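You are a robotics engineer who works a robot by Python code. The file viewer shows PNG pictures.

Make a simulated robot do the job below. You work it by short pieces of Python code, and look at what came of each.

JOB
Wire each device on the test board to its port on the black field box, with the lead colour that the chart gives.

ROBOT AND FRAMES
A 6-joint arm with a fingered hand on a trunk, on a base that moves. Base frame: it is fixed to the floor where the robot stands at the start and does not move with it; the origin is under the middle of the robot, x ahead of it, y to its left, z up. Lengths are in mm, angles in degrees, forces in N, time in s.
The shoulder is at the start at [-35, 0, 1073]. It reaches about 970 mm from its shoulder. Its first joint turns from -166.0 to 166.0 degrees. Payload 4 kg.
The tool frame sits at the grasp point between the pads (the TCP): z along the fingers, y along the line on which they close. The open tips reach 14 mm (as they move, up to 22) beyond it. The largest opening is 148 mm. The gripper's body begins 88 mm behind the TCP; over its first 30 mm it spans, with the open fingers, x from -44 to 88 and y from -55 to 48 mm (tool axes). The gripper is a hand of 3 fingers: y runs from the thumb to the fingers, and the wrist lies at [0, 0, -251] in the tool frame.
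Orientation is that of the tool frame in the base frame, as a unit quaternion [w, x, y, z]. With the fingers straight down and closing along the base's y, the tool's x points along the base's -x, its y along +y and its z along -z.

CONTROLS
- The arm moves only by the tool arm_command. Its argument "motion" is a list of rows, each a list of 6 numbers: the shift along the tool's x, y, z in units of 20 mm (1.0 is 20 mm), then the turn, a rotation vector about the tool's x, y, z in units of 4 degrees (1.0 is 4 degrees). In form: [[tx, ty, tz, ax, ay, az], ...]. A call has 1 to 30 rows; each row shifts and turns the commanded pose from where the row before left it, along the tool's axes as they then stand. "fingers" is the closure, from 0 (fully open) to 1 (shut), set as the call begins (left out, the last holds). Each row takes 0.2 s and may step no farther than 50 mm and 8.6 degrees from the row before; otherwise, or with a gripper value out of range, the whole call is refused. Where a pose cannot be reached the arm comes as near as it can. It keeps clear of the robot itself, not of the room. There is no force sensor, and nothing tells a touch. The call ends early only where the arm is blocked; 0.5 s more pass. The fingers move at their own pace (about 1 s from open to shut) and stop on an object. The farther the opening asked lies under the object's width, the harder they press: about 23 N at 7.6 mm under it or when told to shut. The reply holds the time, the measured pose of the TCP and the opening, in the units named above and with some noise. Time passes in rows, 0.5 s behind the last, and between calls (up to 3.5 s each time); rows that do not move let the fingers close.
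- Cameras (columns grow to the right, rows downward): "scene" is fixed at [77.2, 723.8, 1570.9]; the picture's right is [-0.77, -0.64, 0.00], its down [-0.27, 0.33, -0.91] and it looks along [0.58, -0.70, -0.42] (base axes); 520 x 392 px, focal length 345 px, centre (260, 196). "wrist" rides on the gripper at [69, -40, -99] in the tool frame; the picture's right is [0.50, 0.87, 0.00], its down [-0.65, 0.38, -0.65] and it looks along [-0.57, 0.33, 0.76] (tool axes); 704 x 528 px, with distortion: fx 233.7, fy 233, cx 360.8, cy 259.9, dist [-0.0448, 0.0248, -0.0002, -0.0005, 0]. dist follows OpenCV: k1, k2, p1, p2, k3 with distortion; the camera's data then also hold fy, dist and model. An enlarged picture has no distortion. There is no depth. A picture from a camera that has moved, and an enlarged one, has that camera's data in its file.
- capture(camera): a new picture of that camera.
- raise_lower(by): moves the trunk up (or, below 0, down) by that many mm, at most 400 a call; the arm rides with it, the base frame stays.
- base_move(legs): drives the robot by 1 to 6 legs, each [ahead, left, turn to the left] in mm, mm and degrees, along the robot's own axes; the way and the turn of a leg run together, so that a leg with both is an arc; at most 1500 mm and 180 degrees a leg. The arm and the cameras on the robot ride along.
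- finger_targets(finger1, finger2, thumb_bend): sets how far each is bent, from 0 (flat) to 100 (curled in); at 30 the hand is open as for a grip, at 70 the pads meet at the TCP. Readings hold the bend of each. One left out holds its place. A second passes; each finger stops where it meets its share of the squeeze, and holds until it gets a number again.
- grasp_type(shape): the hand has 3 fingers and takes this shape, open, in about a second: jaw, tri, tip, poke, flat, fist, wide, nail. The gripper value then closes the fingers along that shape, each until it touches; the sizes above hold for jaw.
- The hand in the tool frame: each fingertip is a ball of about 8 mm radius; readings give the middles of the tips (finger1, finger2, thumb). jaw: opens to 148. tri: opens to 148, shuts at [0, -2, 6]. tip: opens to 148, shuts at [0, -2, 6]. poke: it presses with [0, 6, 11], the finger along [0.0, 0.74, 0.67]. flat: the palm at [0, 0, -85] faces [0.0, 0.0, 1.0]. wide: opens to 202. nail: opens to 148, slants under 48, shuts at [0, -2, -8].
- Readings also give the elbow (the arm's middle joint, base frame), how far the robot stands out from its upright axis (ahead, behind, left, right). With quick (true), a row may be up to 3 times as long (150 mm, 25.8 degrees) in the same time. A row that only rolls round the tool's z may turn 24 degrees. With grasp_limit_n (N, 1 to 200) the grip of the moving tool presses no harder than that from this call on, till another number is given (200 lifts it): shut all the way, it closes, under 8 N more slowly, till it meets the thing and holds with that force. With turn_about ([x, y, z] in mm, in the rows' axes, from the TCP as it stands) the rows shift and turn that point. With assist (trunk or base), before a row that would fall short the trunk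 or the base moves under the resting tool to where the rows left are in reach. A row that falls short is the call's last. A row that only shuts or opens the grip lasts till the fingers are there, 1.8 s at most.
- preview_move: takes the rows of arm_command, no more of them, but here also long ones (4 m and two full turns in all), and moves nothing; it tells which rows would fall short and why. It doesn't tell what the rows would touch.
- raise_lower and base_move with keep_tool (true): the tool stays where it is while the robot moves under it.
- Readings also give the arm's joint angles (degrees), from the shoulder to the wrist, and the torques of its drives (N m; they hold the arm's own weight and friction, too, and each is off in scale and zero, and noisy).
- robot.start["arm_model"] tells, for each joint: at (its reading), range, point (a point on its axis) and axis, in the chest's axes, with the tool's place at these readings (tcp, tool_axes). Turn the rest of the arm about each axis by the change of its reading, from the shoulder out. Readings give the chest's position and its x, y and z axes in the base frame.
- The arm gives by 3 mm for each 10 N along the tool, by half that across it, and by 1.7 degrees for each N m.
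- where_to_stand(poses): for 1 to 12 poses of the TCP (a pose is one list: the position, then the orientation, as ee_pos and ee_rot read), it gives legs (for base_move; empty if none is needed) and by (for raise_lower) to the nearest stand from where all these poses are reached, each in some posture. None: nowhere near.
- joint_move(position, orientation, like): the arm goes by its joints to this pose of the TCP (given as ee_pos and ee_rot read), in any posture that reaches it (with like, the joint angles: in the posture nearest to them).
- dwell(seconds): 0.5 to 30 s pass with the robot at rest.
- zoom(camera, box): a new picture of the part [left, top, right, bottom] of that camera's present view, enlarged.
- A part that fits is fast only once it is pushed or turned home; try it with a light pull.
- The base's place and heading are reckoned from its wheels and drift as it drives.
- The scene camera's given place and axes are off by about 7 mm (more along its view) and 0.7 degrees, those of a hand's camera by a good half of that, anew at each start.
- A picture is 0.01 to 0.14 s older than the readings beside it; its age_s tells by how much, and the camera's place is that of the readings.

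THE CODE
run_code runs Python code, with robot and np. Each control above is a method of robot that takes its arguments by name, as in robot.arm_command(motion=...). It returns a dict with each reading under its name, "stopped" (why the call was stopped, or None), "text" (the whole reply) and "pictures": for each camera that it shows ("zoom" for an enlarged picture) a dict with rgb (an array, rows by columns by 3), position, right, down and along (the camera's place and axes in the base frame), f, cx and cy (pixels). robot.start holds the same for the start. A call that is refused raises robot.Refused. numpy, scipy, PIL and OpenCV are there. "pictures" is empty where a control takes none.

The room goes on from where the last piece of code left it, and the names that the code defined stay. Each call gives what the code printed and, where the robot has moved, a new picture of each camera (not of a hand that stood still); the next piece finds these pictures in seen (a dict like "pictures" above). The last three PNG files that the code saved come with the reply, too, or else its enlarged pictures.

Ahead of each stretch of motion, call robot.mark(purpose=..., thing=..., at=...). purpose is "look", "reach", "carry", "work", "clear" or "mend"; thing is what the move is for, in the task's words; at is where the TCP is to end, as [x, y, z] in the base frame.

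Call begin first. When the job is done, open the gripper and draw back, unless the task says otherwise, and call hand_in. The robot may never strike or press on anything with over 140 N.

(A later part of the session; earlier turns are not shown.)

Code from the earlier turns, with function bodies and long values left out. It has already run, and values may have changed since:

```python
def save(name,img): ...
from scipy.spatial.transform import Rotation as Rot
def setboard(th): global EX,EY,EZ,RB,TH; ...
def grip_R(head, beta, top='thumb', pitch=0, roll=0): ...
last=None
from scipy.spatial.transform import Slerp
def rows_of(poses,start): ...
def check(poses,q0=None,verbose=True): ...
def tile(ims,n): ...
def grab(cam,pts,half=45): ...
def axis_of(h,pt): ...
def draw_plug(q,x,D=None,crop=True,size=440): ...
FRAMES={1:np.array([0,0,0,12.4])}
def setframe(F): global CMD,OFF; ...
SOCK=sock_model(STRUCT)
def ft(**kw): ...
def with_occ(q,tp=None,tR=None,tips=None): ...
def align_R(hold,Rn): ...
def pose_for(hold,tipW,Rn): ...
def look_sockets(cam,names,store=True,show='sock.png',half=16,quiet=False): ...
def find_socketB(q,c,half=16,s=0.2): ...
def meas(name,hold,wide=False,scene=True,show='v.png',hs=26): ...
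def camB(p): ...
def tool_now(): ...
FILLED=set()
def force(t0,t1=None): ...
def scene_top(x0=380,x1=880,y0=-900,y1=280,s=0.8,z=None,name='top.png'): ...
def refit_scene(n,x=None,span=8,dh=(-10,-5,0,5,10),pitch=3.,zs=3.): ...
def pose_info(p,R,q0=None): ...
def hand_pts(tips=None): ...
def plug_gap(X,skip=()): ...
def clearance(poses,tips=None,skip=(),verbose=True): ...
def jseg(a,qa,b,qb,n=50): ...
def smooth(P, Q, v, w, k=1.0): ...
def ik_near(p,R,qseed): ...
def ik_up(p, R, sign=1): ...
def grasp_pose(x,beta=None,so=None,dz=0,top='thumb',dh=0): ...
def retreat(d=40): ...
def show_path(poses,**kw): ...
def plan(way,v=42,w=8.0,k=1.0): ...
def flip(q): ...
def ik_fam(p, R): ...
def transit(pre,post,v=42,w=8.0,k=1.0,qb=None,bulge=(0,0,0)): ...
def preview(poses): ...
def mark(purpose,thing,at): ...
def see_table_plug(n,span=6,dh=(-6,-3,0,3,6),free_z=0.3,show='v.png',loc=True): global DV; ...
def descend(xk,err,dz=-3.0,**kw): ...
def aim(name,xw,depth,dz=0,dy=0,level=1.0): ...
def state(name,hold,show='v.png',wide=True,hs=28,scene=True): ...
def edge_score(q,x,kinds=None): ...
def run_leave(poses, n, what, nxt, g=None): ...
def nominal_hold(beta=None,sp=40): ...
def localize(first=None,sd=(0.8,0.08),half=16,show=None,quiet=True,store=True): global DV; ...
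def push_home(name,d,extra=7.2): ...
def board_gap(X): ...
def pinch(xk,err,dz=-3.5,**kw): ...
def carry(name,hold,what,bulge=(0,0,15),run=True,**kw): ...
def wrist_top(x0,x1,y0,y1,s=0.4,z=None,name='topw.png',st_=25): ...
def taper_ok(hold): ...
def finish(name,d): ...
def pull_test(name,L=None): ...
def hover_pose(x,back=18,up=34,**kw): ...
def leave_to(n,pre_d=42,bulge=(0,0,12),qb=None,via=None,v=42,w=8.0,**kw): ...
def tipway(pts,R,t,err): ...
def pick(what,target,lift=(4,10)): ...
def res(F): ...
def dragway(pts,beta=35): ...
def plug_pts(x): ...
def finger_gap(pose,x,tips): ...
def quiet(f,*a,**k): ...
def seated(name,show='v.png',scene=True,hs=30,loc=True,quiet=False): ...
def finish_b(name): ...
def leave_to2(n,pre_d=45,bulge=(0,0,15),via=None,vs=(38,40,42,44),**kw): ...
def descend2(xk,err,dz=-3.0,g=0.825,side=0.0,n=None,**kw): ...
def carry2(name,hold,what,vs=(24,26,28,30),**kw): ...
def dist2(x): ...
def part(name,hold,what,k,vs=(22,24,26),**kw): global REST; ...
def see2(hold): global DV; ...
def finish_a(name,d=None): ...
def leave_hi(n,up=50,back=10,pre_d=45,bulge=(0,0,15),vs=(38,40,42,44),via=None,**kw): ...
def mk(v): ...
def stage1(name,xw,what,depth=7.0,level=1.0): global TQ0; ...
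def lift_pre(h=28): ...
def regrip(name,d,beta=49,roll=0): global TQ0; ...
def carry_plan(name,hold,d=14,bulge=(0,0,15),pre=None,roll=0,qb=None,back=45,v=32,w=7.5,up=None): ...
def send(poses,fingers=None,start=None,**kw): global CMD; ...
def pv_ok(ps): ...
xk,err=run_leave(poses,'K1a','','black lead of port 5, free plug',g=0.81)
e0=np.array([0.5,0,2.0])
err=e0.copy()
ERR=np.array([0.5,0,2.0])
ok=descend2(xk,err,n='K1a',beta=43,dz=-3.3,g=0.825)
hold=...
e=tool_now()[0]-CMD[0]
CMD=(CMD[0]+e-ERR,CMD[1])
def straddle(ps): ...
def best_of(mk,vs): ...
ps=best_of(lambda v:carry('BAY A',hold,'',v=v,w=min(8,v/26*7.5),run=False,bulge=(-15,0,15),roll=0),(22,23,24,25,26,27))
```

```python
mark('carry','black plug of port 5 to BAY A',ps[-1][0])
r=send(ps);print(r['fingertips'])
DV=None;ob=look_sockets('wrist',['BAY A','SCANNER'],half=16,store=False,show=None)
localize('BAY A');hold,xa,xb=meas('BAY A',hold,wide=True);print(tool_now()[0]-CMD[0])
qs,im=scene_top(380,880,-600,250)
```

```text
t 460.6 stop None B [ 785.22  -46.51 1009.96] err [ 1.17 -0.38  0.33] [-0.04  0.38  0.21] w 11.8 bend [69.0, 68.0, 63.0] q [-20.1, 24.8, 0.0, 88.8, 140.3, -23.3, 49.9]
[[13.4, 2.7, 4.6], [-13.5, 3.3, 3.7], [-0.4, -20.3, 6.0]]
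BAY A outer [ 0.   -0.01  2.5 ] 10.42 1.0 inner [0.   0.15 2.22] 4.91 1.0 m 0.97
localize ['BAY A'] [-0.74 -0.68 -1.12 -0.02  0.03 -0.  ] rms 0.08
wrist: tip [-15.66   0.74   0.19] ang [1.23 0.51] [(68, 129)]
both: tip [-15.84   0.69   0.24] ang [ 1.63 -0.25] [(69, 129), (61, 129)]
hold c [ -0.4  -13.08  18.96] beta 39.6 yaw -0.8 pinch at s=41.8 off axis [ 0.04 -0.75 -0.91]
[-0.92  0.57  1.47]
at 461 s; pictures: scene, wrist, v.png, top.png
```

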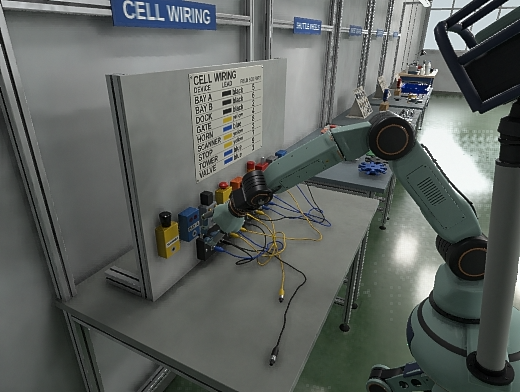

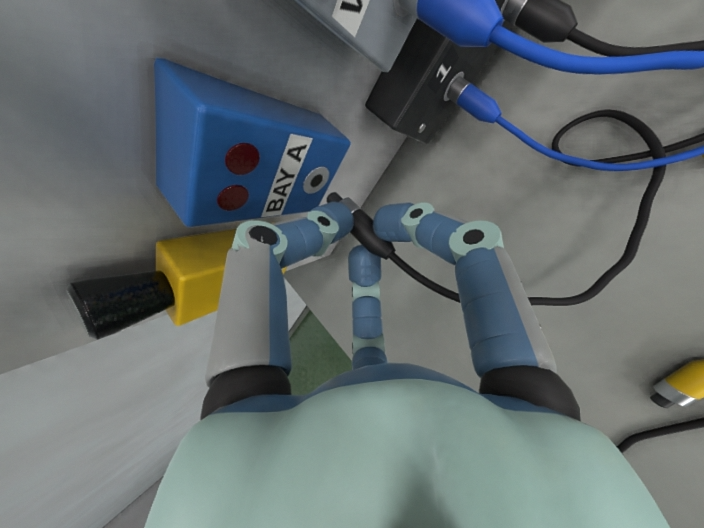

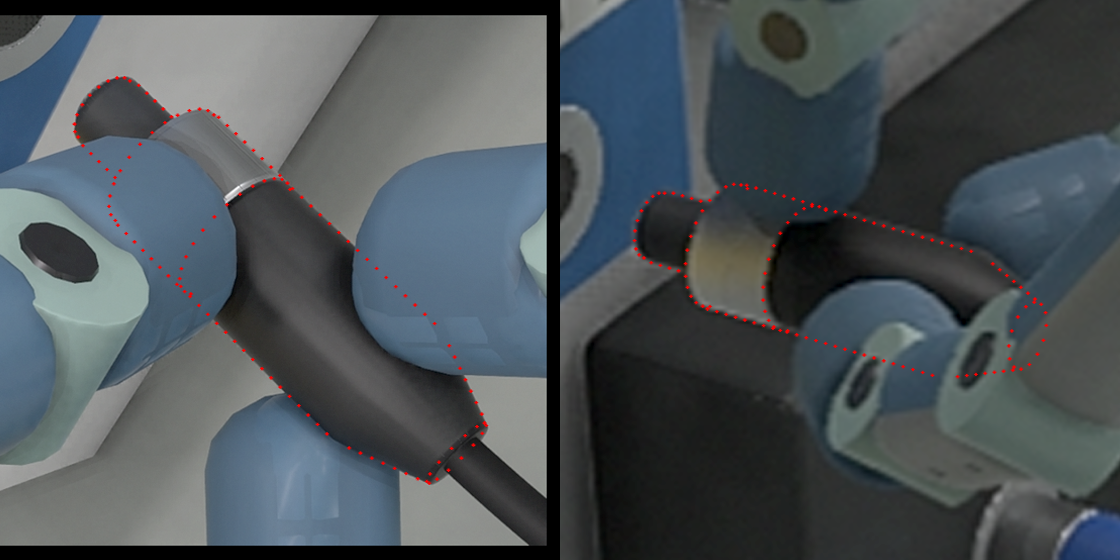

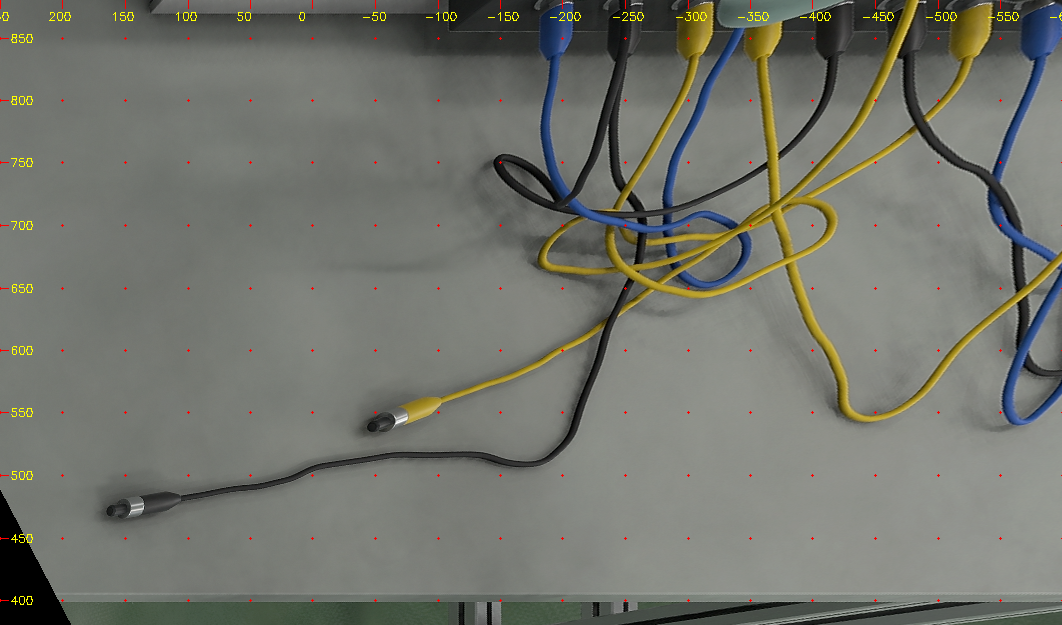

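```python
F=FRAMES[3].copy();F[:3]+=RB@np.array([0.9,0.3,0.5]);FRAMES[3]=F;setframe(F);DV=None
d,xw,hold=stage1('BAY A',xb,'black plug into BAY A',depth=9.8,level=0.9)
```

```text
clearance {'board': (6.2, 'tip', 0), 'table': (144.4, 'tip', 0), 'plugs': (51.3, 'j2', 0)}
t 462.8 stop None B [ 806.09  -46.11 1010.26] err [-2.65 -0.06  1.53] [-0.22  0.2   0.14] w 13.9 bend [68.0, 68.0, 63.0] q [-19.8, 28.2, 0.0, 82.9, 141.6, -25.8, 49.1]
no sockets
SEATED depth 5.1 (scan 4.8) off [0.11 0.14] ang [1.73 2.17] [(53, 129), (36, 129)] force [6.49 0.09 0.64] tool err [-2.35  0.21  2.39]
hold c [ -0.49 -10.67  17.92] beta 38.2 yaw -3.0 pinch at s=41.0 off axis [-0.49 -0.38 -0.53]
tips [[13.4, 4.8, 4.1], [-13.2, 6.0, 4.8], [-0.4, -20.3, 6.0]] [68.0, 68.0, 63.0]
at 463 s; pictures: scene, wrist, v.png
```

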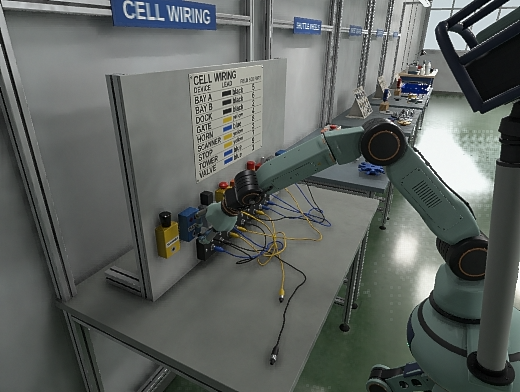

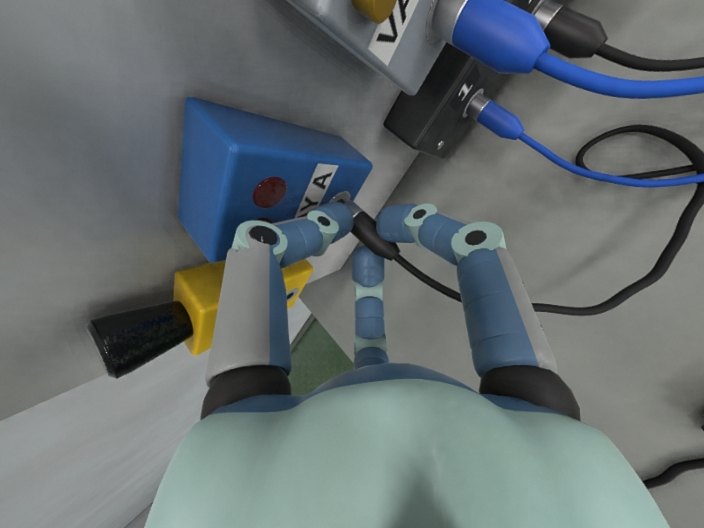

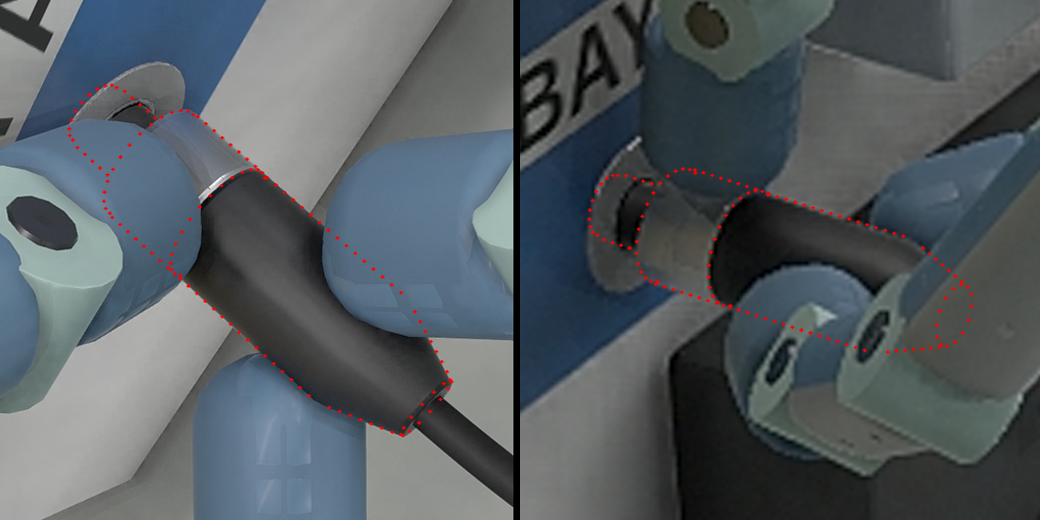

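```python
ERR=np.array([-0.3,0.4,2.4])
d,xw,hold=regrip('BAY A',4.8,roll=0)
```

```text
t 464.3 stop None B [ 796.22  -44.44 1009.76] err [0.35 1.32 1.93] [0.1  0.09 0.2 ] w 29.8 bend [62.0, 62.0, 62.0] q [-20.6, 25.2, 0.0, 93.4, 104.7, -17.6, 85.5]
localize ['SCANNER'] [-0.64  0.6   0.32  0.02  0.01  0.03] rms 0.07
SEATED depth 5.0 (scan 4.8) off [0.13 0.2 ] ang [1.43 2.74] [(78, 127), (83, 129)] force [0. 0. 0.] tool err [0.67 1.74 2.88]
hold c [  1.72 -14.56  26.46] beta 46.1 yaw -1.3 pinch at s=52.4 off axis [-2.05  3.01  2.84]
tips [[20.1, 10.5, 6.1], [-19.3, 11.3, 5.9], [0.7, -23.0, 5.7]] [62.0, 62.0, 62.0]
at 464 s; pictures: scene, wrist, v0.png
```

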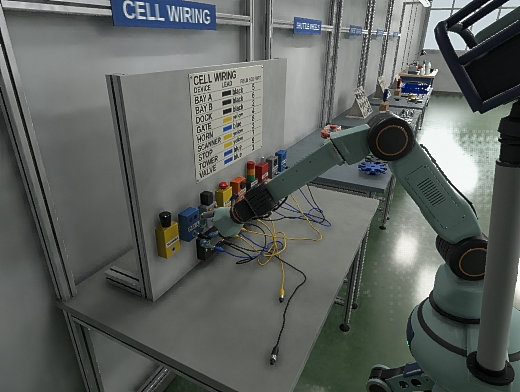

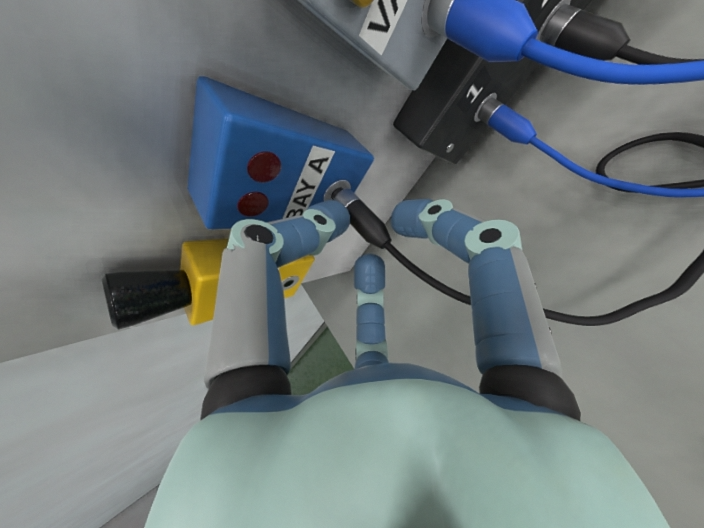

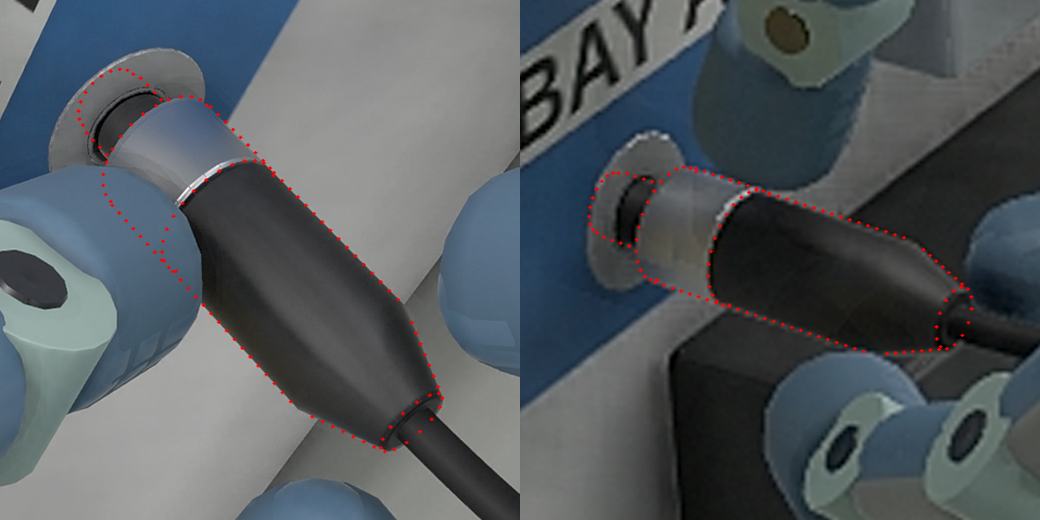

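```python
d,xw,hold=finish_a('BAY A',4.7)
if d>9.3: d,xw,hold=pull_test('BAY A',L=8.5)
```

```text
t 466.0 bend [69.0, 70.0, 66.0] w 9.0 tips [[10.8, 4.8, 2.4], [-9.9, 4.2, 2.1], [-0.3, -14.8, 6.5]] None
no sockets
SEATED depth 4.4 (scan 4.1) off [ 0.03 -0.06] ang [ 0.24 -0.97] [(50, 127), (40, 129)] force [ 1.36  0.22 -2.4 ] tool err [0.38 1.75 2.  ]
hold c [  1.37 -15.78  24.94] beta 49.8 yaw -0.2 pinch at s=50.4 off axis [-1.04  0.64  0.54]
tips [[10.8, 4.8, 2.4], [-9.9, 4.2, 2.1], [-0.3, -14.8, 6.5]] [69.0, 70.0, 66.0]
taper 50.4 -0.8 -1.0
t 467.5 stop None B [ 803.9   -45.83 1010.06] err [-4.57 -0.07  2.23] [0.04 0.17 0.17] w 9.0 bend [68.0, 70.0, 67.0] q [-20.3, 26.4, 0.0, 91.2, 108.1, -17.7, 81.8]
no sockets
SEATED depth 10.7 (scan 10.9) off [0.47 0.47] ang [2.8  2.83] [(24, 127), (31, 129)] force [11.81  0.01 -1.69] tool err [-4.45 -0.12  3.56]
hold c [ -0.01 -13.1   25.46] beta 46.0 yaw -2.7 pinch at s=50.8 off axis [-0.92 -0.97 -0.99]
tips [[11.6, 7.7, 3.2], [-10.6, 6.9, 1.5], [-0.2, -13.0, 4.5]] [68.0, 70.0, 67.0]
t 468.6 stop None B [ 800.51  -45.39 1008.36] err [0.55 0.37 0.53] [0.25 0.15 0.09] w 10.7 bend [70.0, 71.0, 66.0] q [-20.4, 25.8, 0.0, 92.5, 105.3, -17.5, 84.8]
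no sockets
SEATED depth 9.5 (scan 9.3) off [-0.24 -0.28] ang [-1.65 -1.91] [(22, 127), (35, 127)] force [-1.3  -1.01 -1.28] tool err [0.89 2.06 1.52]
hold c [  1.35 -16.52  24.91] beta 50.7 yaw 1.8 pinch at s=51.2 off axis [0.28 1.5  1.22]
tips [[10.9, 4.7, 3.0], [-9.6, 4.7, 1.0], [-0.2, -17.6, 7.2]] [70.0, 71.0, 66.0]
at 469 s; pictures: scene, wrist, v1.png, v0.png, v.png
```

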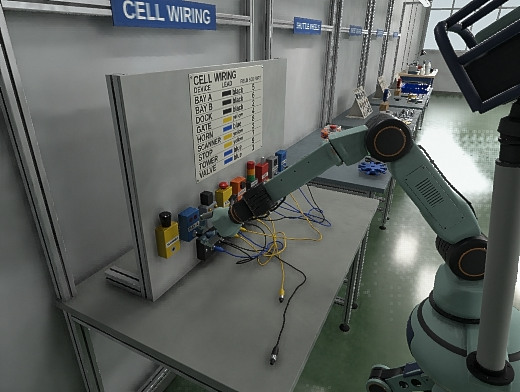

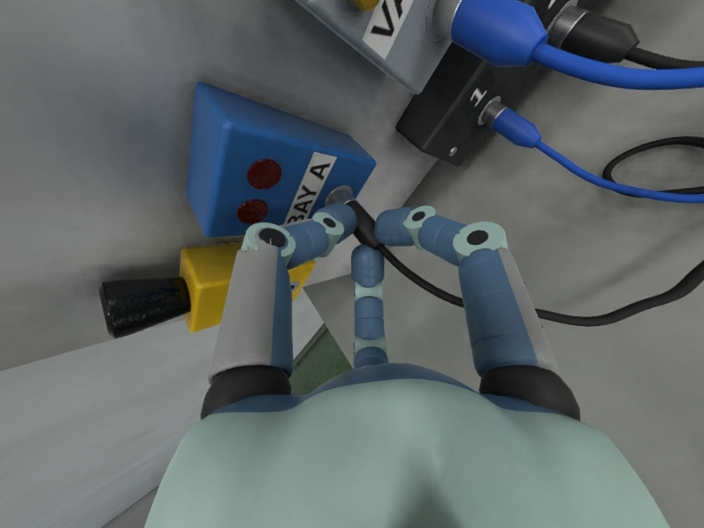

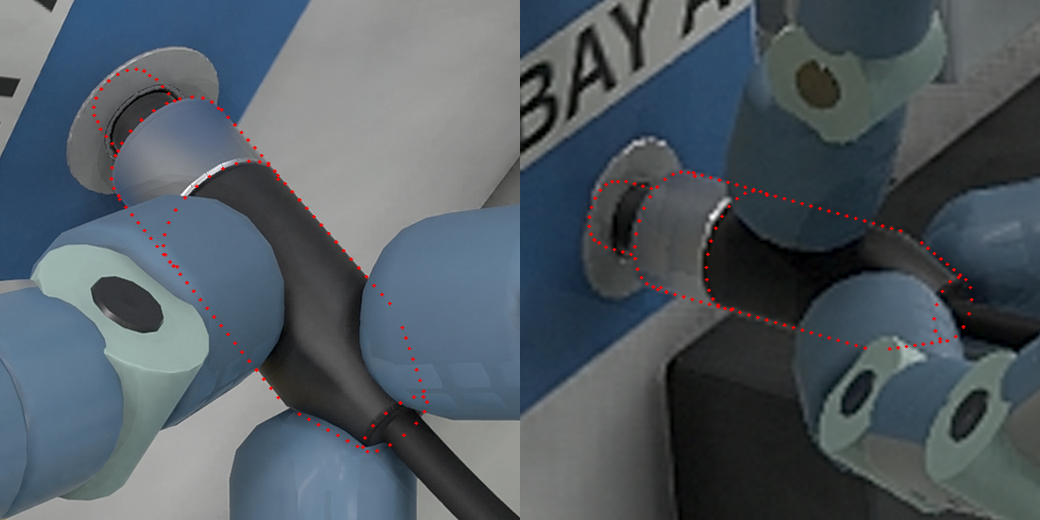

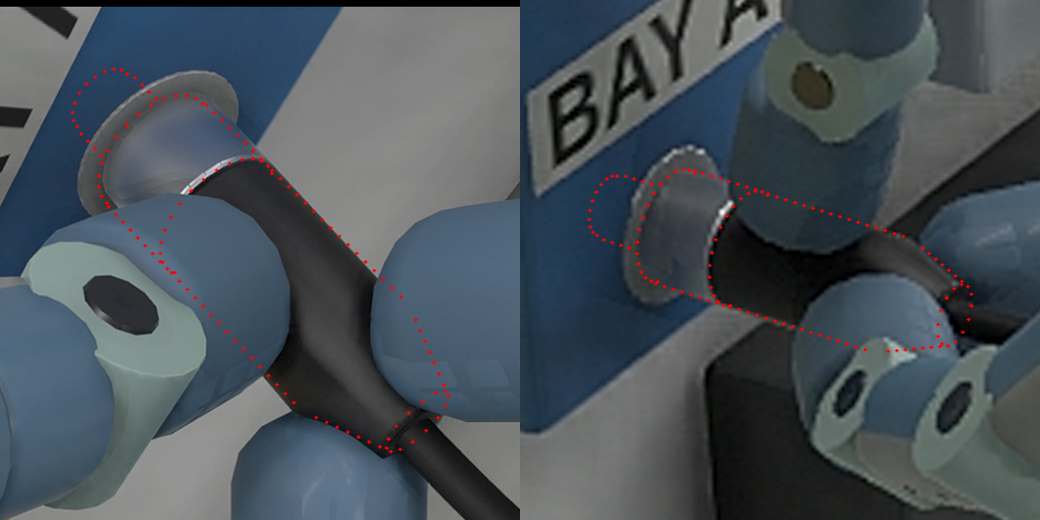

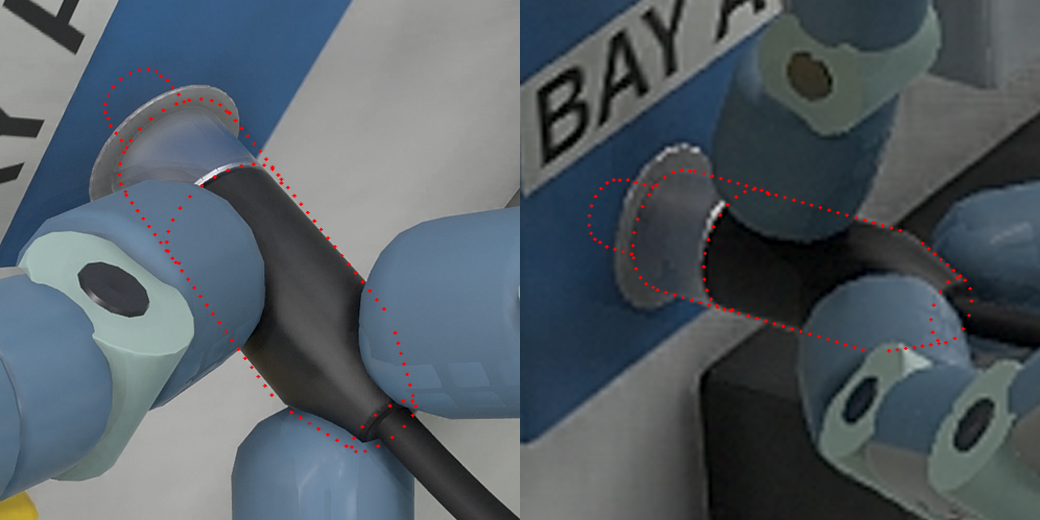

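```python
def scene_depth(name,occ=True):
    S=SOCK[name];q=camB(grab('scene',[S+[-14,0,0]],half=22)[0])
    if occ: q=with_occ(q,*tool_now())
    else: q['occ']=lambda P,C:np.zeros(len(P),bool)
    o=q['occ'];q['occ']=lambda P,C:o(P,C)|(P[:,0]>S[0]-0.5)
    mk=lambda d,h,pt:np.r_[S+(d-20)*axis_of(h,pt),h,pt]
    sc=lambda x:edge_score(q,x,(3,6,7))+0.5*edge_score(q,x,(1,2))
    c=sorted(((sc(mk(d,h,pt)),d,h,pt) for d in np.arange(7,12.1,0.25) for h in(0,) for pt in(0,1.5)),reverse=True)
    print(name,[(round(a,2),b,h,p) for a,b,h,p in c[:4]])
    return draw_plug(q,mk(*c[0][1:]),size=420),q
ims=[scene_depth(n)[0] for n in('BAY A','VALVE','STOP')]
save('v.png',tile(ims,3))
q=camB(grab('scene',[SOCK['BAY A']+[-10,0,0]],half=18)[0]);q2=camB(grab('wrist',[SOCK['BAY A']+[-6,0,0]],half=14)[0]);save('v1.png',tile([q['rgb'],q2['rgb']],2))
```

```text
BAY A [(11.3, np.float64(10.5), 0, 0), (10.85, np.float64(10.0), 0, 0), (10.83, np.float64(10.25), 0, 0), (10.82, np.float64(10.75), 0, 0)]
VALVE [(0.69, np.float64(9.75), 0, 1.5), (0.68, np.float64(9.5), 0, 1.5), (0.67, np.float64(9.25), 0, 1.5), (0.66, np.float64(7.0), 0, 1.5)]
STOP [(3.22, np.float64(7.25), 0, 1.5), (3.17, np.float64(7.5), 0, 1.5), (3.15, np.float64(7.5), 0, 0), (3.13, np.float64(7.25), 0, 0)]
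at 469 s; pictures: v.png, v1.png
```

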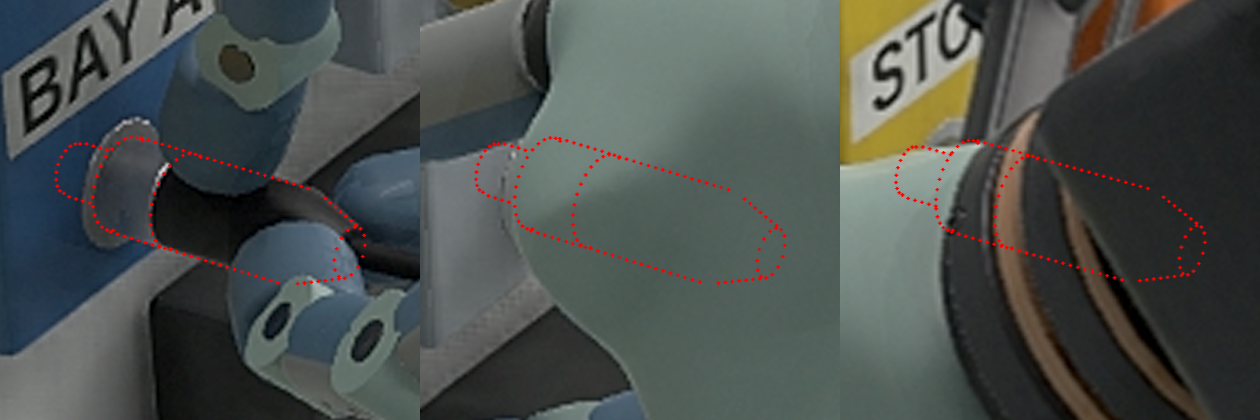

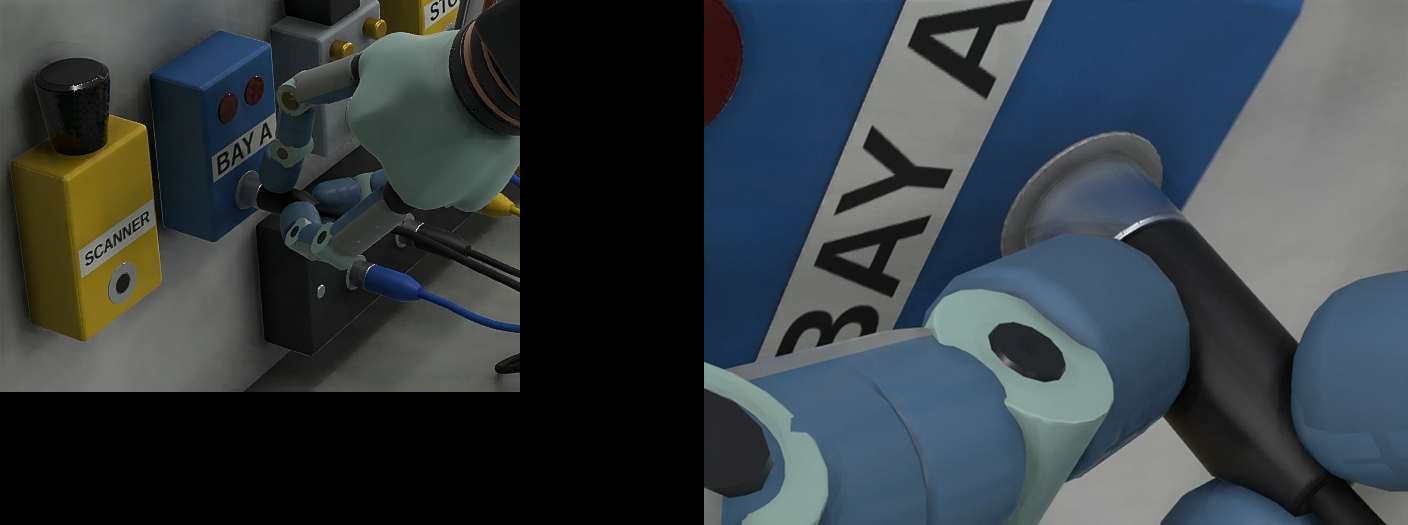

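```python
FILLED.add('BAY A')
refit_scene('Y1a');ERR=np.array([0.3,0.6,2.2])
poses=leave_to2('Y1a',pre_d=55,bulge=(-15,10,25),beta=42,vs=(36,38,40,42,44))
qs,im=scene_top(380,880,-600,250)
```

```text
Y1a [545.97 -66.38 855.17 110.93   0.  ] [(112, 143)]
ok [True, True, True, True, True] min j5 3.0 step 6.3 v 42 n 18
ik ok True n 18 end [  3.  31.   0. 100.  42.  67.  38.] min [-21.   8.   0.  92.  42. -18.  38.] max [  4.  31.   0. 118. 105.  67.  87.] maxstep 6.3
clearance {'board': (13.0, 'tip', 0), 'table': (32.5, 'tip', 17), 'plugs': (52.6, 'j2', 0)}
[[ 799.  -46. 1009.  -21.   25.   93.  103.  -18.   87.]
 [ 750.  -47. 1045.  -21.   16.  103.  104.  -16.   82.]
 [ 713.  -52. 1038.  -17.   11.  111.   95.   -3.   75.]
 [ 681.  -57. 1027.  -13.    9.  116.   86.    9.   69.]
 [ 652.  -64. 1012.   -8.    8.  118.   77.   21.   63.]
 [ 625.  -73.  992.   -3.   10.  117.   68.   34.   57.]
 [ 601.  -83.  968.    1.   15.  113.   59.   46.   51.]
 [ 581.  -94.  943.    3.   21.  108.   50.   57.   45.]
 [ 562. -103.  913.    4.   29.  101.   42.   67.   40.]]
at 469 s; pictures: scene, wrist, top.png
```

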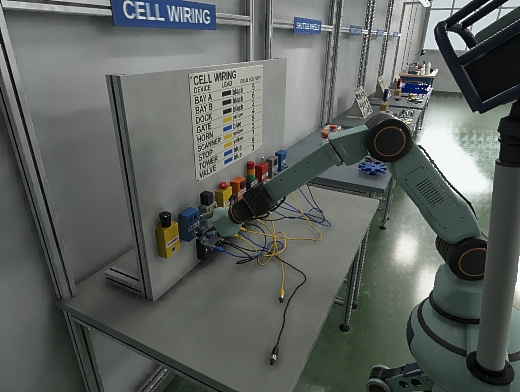

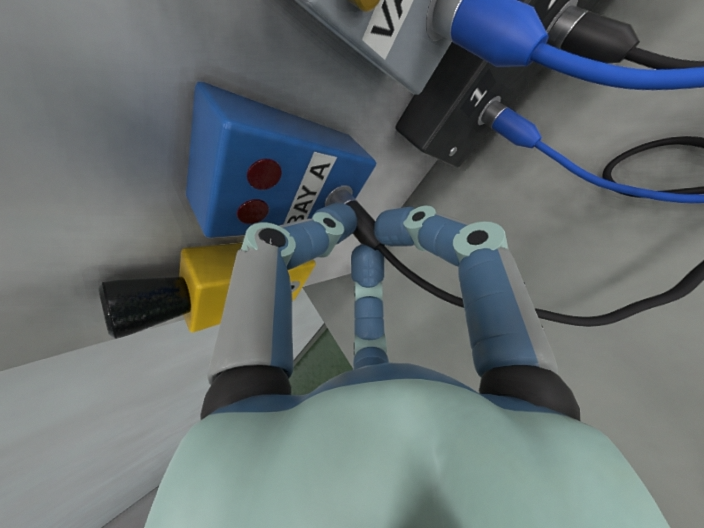

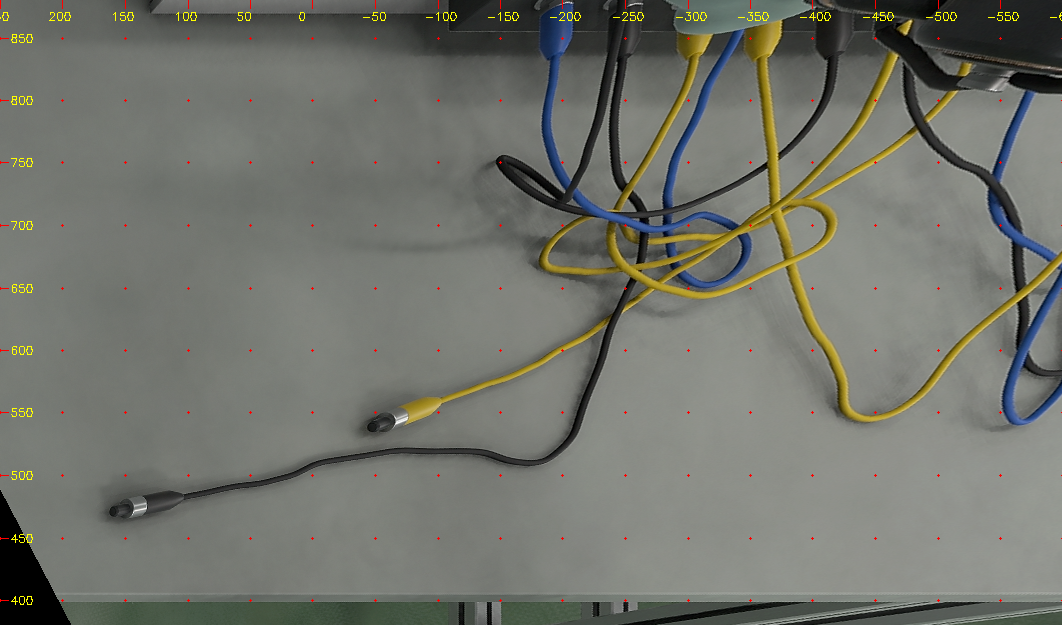

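```python
xk,err=run_leave(poses,'Y1a','BAY A','yellow lead of port 3, free plug',g=0.81)
ok=descend2(xk,0.5*(err+ERR),n='Y1a',beta=42,dz=-3.3,g=0.825,so=41.5);print(ok)
if ok: hold,xw=pick('yellow plug of port 3 to SCANNER','SCANNER')
```

```text
t 473.5 stop None B [559.38 -99.43 899.16] err [0.98 0.81 2.17] [-0.14  0.22  0.03] w 28.4 bend [63.0, 62.0, 62.0] q [3.3, 30.9, 0.0, 100.0, 42.0, 67.0, 38.9]
[[19.6, 10.9, 6.6], [-19.1, 11.2, 5.5], [-0.1, -22.1, 6.3]]
Y1a [546.64 -66.02 855.67 111.25  -0.21] [(88, 129)] moved [ 0.67  0.36  0.5   0.31 -0.22] tool err [0.32 0.92 2.59]
t 475.0 stop None B [553.75 -82.31 864.86] err [1.22 0.42 3.36] [-0.14  0.22 -0.29] w 25.5 bend [64.0, 64.0, 63.0] q [1.4, 34.0, 0.0, 101.5, 44.3, 62.6, 36.5]
[[18.6, 8.7, 5.2], [-17.6, 9.2, 5.6], [0.1, -21.7, 5.9]] [array([570.3, -78.8, 856.8]), array([536.5, -91.8, 856.3])] [-0.67  0.07  5.03]
Y1a [545.75 -66.07 856.58 111.09   0.08] [(97, 129)] moved [-0.89 -0.05  0.91 -0.15  0.29] tool err [-0.67  0.07  5.03]
hold c [ 0.22 -6.44 19.24] beta 42.0 yaw -0.3 pinch at s=40.7 off axis [0.18 0.02 0.02]
True
t 475.9 bend [66.0, 66.0, 63.0] w 15.6 tips [[12.9, 7.0, 4.7], [-14.0, 6.9, 5.7], [0.1, -21.7, 5.9]] None
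t 476.7 stop None B [552.8  -82.91 874.86] err [ 0.26 -0.19  3.36] [0.01 0.11 0.04] w 16.0 bend [66.0, 66.0, 63.0] q [1.3, 33.0, 0.0, 101.3, 43.6, 63.6, 37.2]
t 477.6 bend [68.0, 68.0, 63.0] w 12.5 tips [[13.1, 2.7, 3.7], [-13.2, 3.0, 3.6], [0.1, -21.7, 5.9]] None
plug [546.26 -64.5  869.14 110.67   3.58] [(60, 129)]
hold c [  0.06 -10.95  16.98] beta 38.5 yaw 0.7 pinch at s=39.1 off axis [ 0.12 -1.15 -1.45]
at 478 s; pictures: scene, wrist, v.png
```

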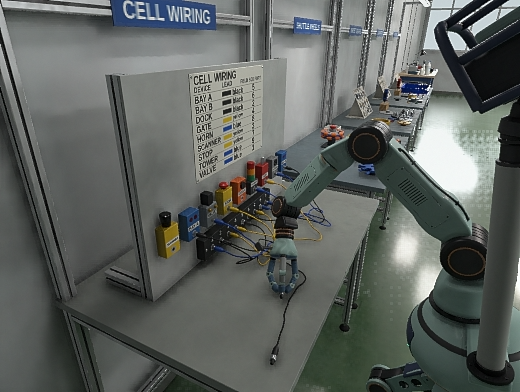

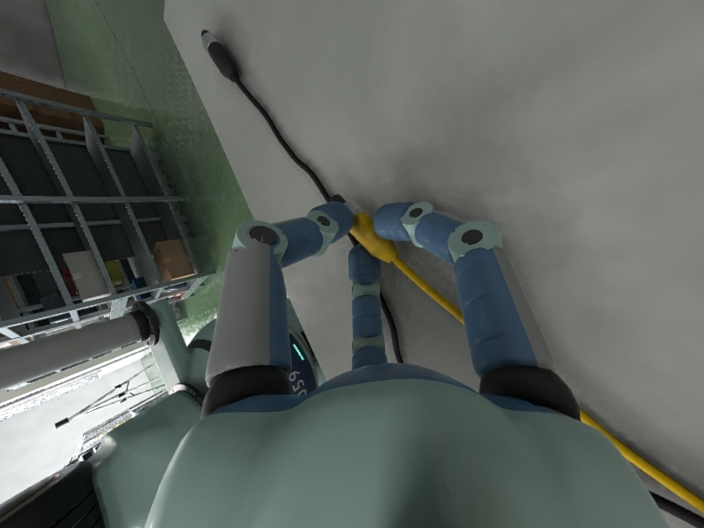

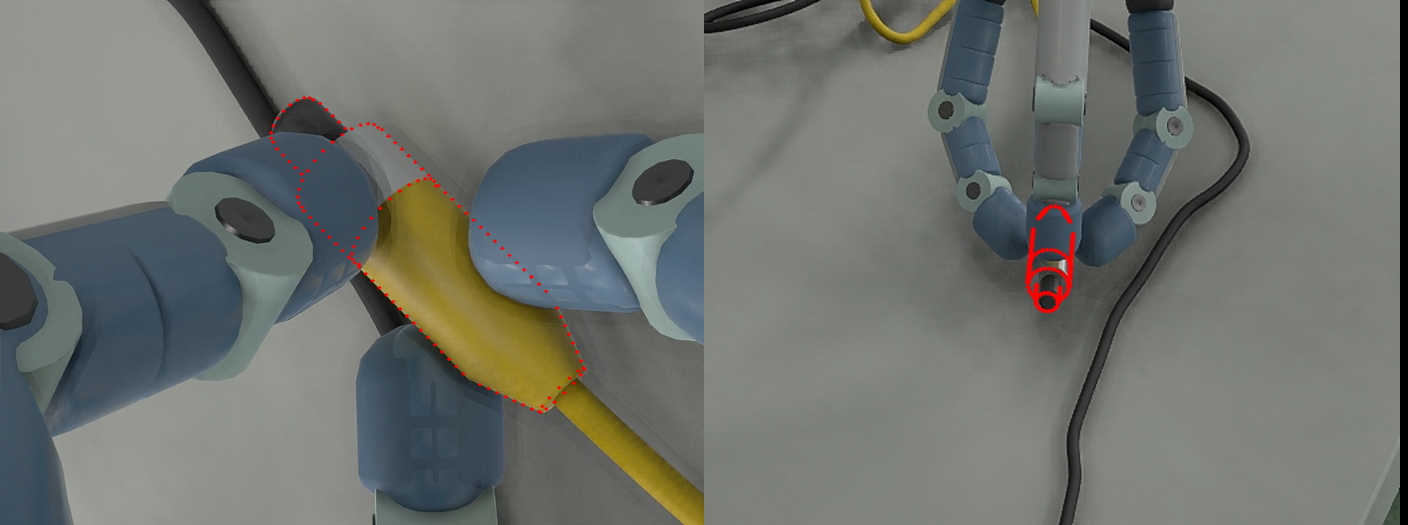

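```python
b=42
way=[(CMD[0]+[-1,6,12],CMD[1]),(np.array([565.,0,903]),grip_R(105,b)),(np.array([580.,55,915]),grip_R(99,b))]
poses=plan(way,v=15,w=4,k=1.0);show_path(poses);print(pv_ok(poses)[0])
mark('carry','yellow plug of port 3 to SCANNER, drawing its cord out of the heap',SOCK['SCANNER']-[55,0,0])
TQ0=np.array(last['joint torques'])
r=send(poses);print(r['fingertips'])
hold2,xw=see2(hold)
qs,im=scene_top(380,880,-600,250)
```

```text
ik ok True n 12 end [-13.  29.   0. 100.  54.  53.  55.] min [-13.  29.   0. 100.  44.  53.  37.] max [  1.  33.   0. 102.  54.  64.  55.] maxstep 1.9
clearance {'board': (161.1, 'cam', 11), 'table': (13.8, 'tip', 0), 'plugs': (122.3, 'cam', 7)}
[[552. -80. 878.   1.  32. 102.  44.  63.  37.]
 [555. -55. 889.  -2.  31. 102.  46.  62.  40.]
 [560. -29. 896.  -4.  30. 102.  48.  60.  44.]
 [565.  -3. 902.  -7.  30. 102.  50.  58.  47.]
 [571.  23. 908. -10.  29. 101.  51.  56.  51.]
 [578.  49. 914. -13.  29. 101.  53.  53.  54.]]
True
t 480.3 stop None B [580.67  56.97 916.76] err [0.67 1.97 1.76] [-0.14  0.22 -0.2 ] w 12.7 bend [68.0, 68.0, 63.0] q [-13.4, 29.0, 0.0, 100.1, 53.1, 52.8, 56.2]
[[13.1, 2.7, 3.7], [-13.9, 4.0, 4.9], [0.1, -21.7, 5.9]]
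wrist [576.19  75.35 912.24  98.04   6.3 ] [(61, 129)]
hold c [ -0.16 -10.23  16.65] beta 35.7 yaw 0.8 pinch at s=38.2 off axis [ 0.02 -1.23 -1.71]
both [576.51  74.97 912.85  99.82   3.82] [(65, 129), (63, 143)]
hold c [  0.1  -10.32  15.9 ] beta 38.2 yaw -1.0 pinch at s=37.9 off axis [-0.8  -0.4  -0.53]
at 481 s; pictures: scene, wrist, v.png, top.png
```

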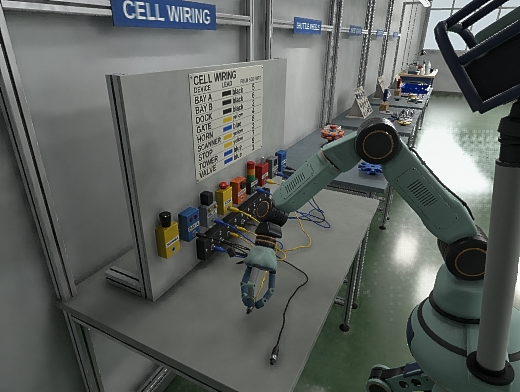

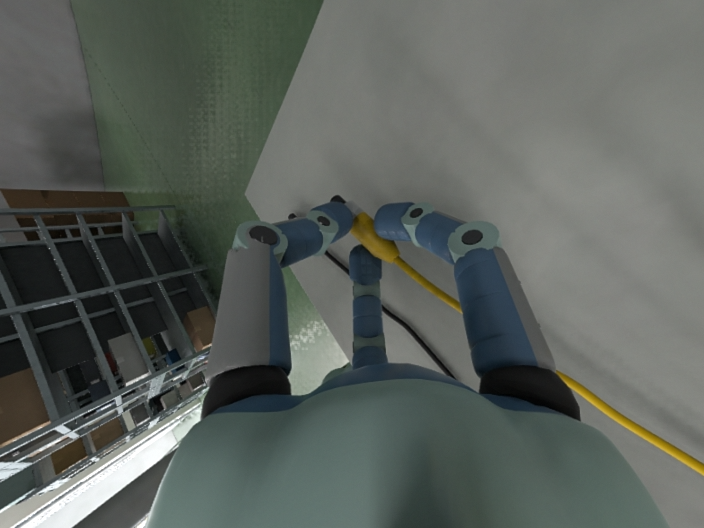

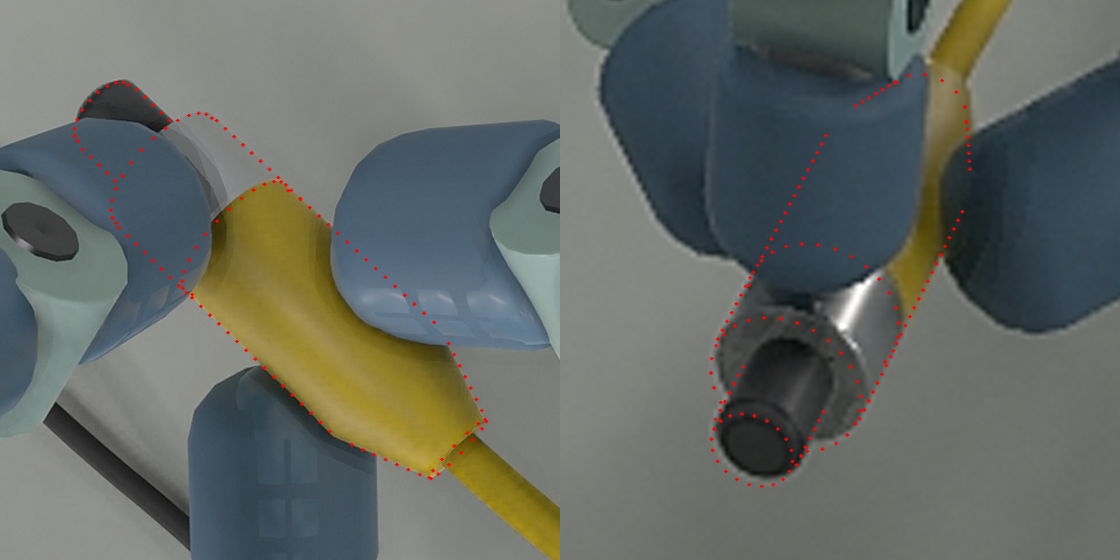

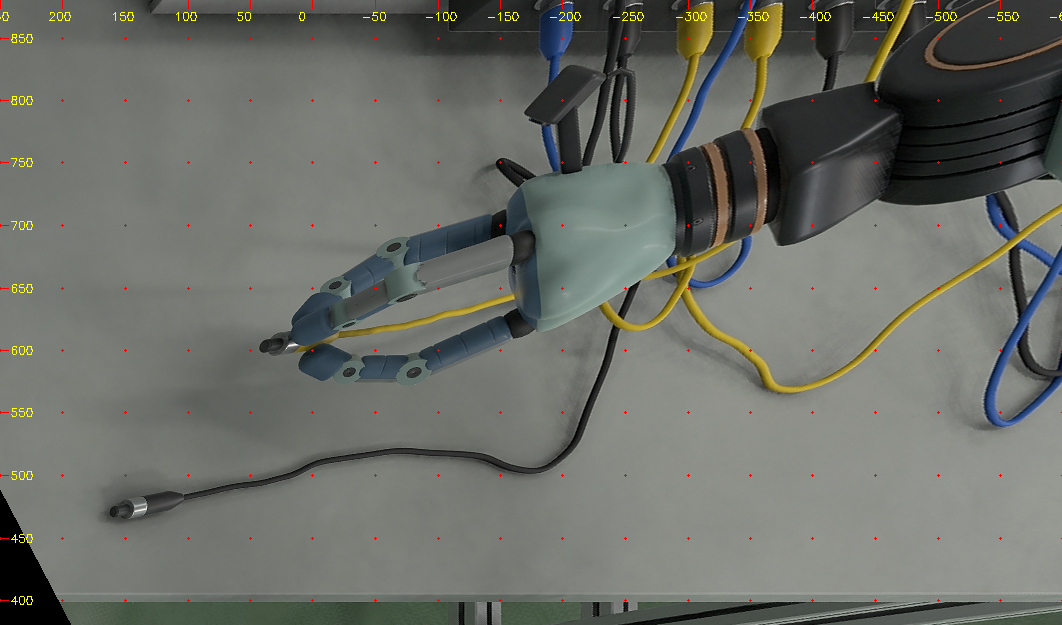

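```python
way=[(np.array([600.,105,932]),grip_R(93,b)),(np.array([640.,148,955]),grip_R(85,b))]
poses=plan(way,v=14,w=4,k=1.0);show_path(poses);print(pv_ok(poses)[0])
r=send(poses);print(r['fingertips'])
hold2,xw=see2(hold2)
qs,im=scene_top(380,880,-600,250)
```

```text
ik ok True n 10 end [-22.  31.   0.  89.  53.  44.  79.] min [-22.  29.   0.  89.  53.  44.  56.] max [-13.  31.   0. 100.  55.  53.  79.] maxstep 3.1
clearance {'board': (111.9, 'cam', 9), 'table': (51.6, 'tip', 0), 'plugs': (127.2, 'cam', 0)}
[[582.  61. 917. -14.  29. 100.  54.  52.  56.]
 [592.  84. 925. -16.  29.  98.  55.  50.  61.]
 [603. 107. 933. -19.  30.  96.  55.  48.  66.]
 [619. 125. 943. -20.  30.  93.  54.  46.  71.]
 [636. 143. 953. -22.  31.  90.  53.  44.  77.]]
True
t 483.1 stop None B [640.62 148.04 957.66] err [0.62 0.04 2.66] [-0.16  0.22  0.3 ] w 12.8 bend [68.0, 68.0, 63.0] q [-22.4, 31.4, 0.0, 88.0, 51.9, 44.1, 79.8]
[[12.7, 2.7, 4.7], [-13.9, 4.0, 4.9], [0.1, -21.7, 5.9]]
wrist [640.67 166.97 951.57  86.62   5.31] [(66, 129)]
hold c [ -0.41 -10.12  16.59] beta 36.6 yaw -1.5 pinch at s=37.8 off axis [-0.65 -0.84 -1.17]
both [641.02 166.54 952.25  87.83   3.34] [(74, 129), (79, 143)]
hold c [ -0.03 -10.27  15.81] beta 38.6 yaw -2.7 pinch at s=37.5 off axis [-1.39 -0.02 -0.13]
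at 483 s; pictures: scene, wrist, v.png, top.png
```

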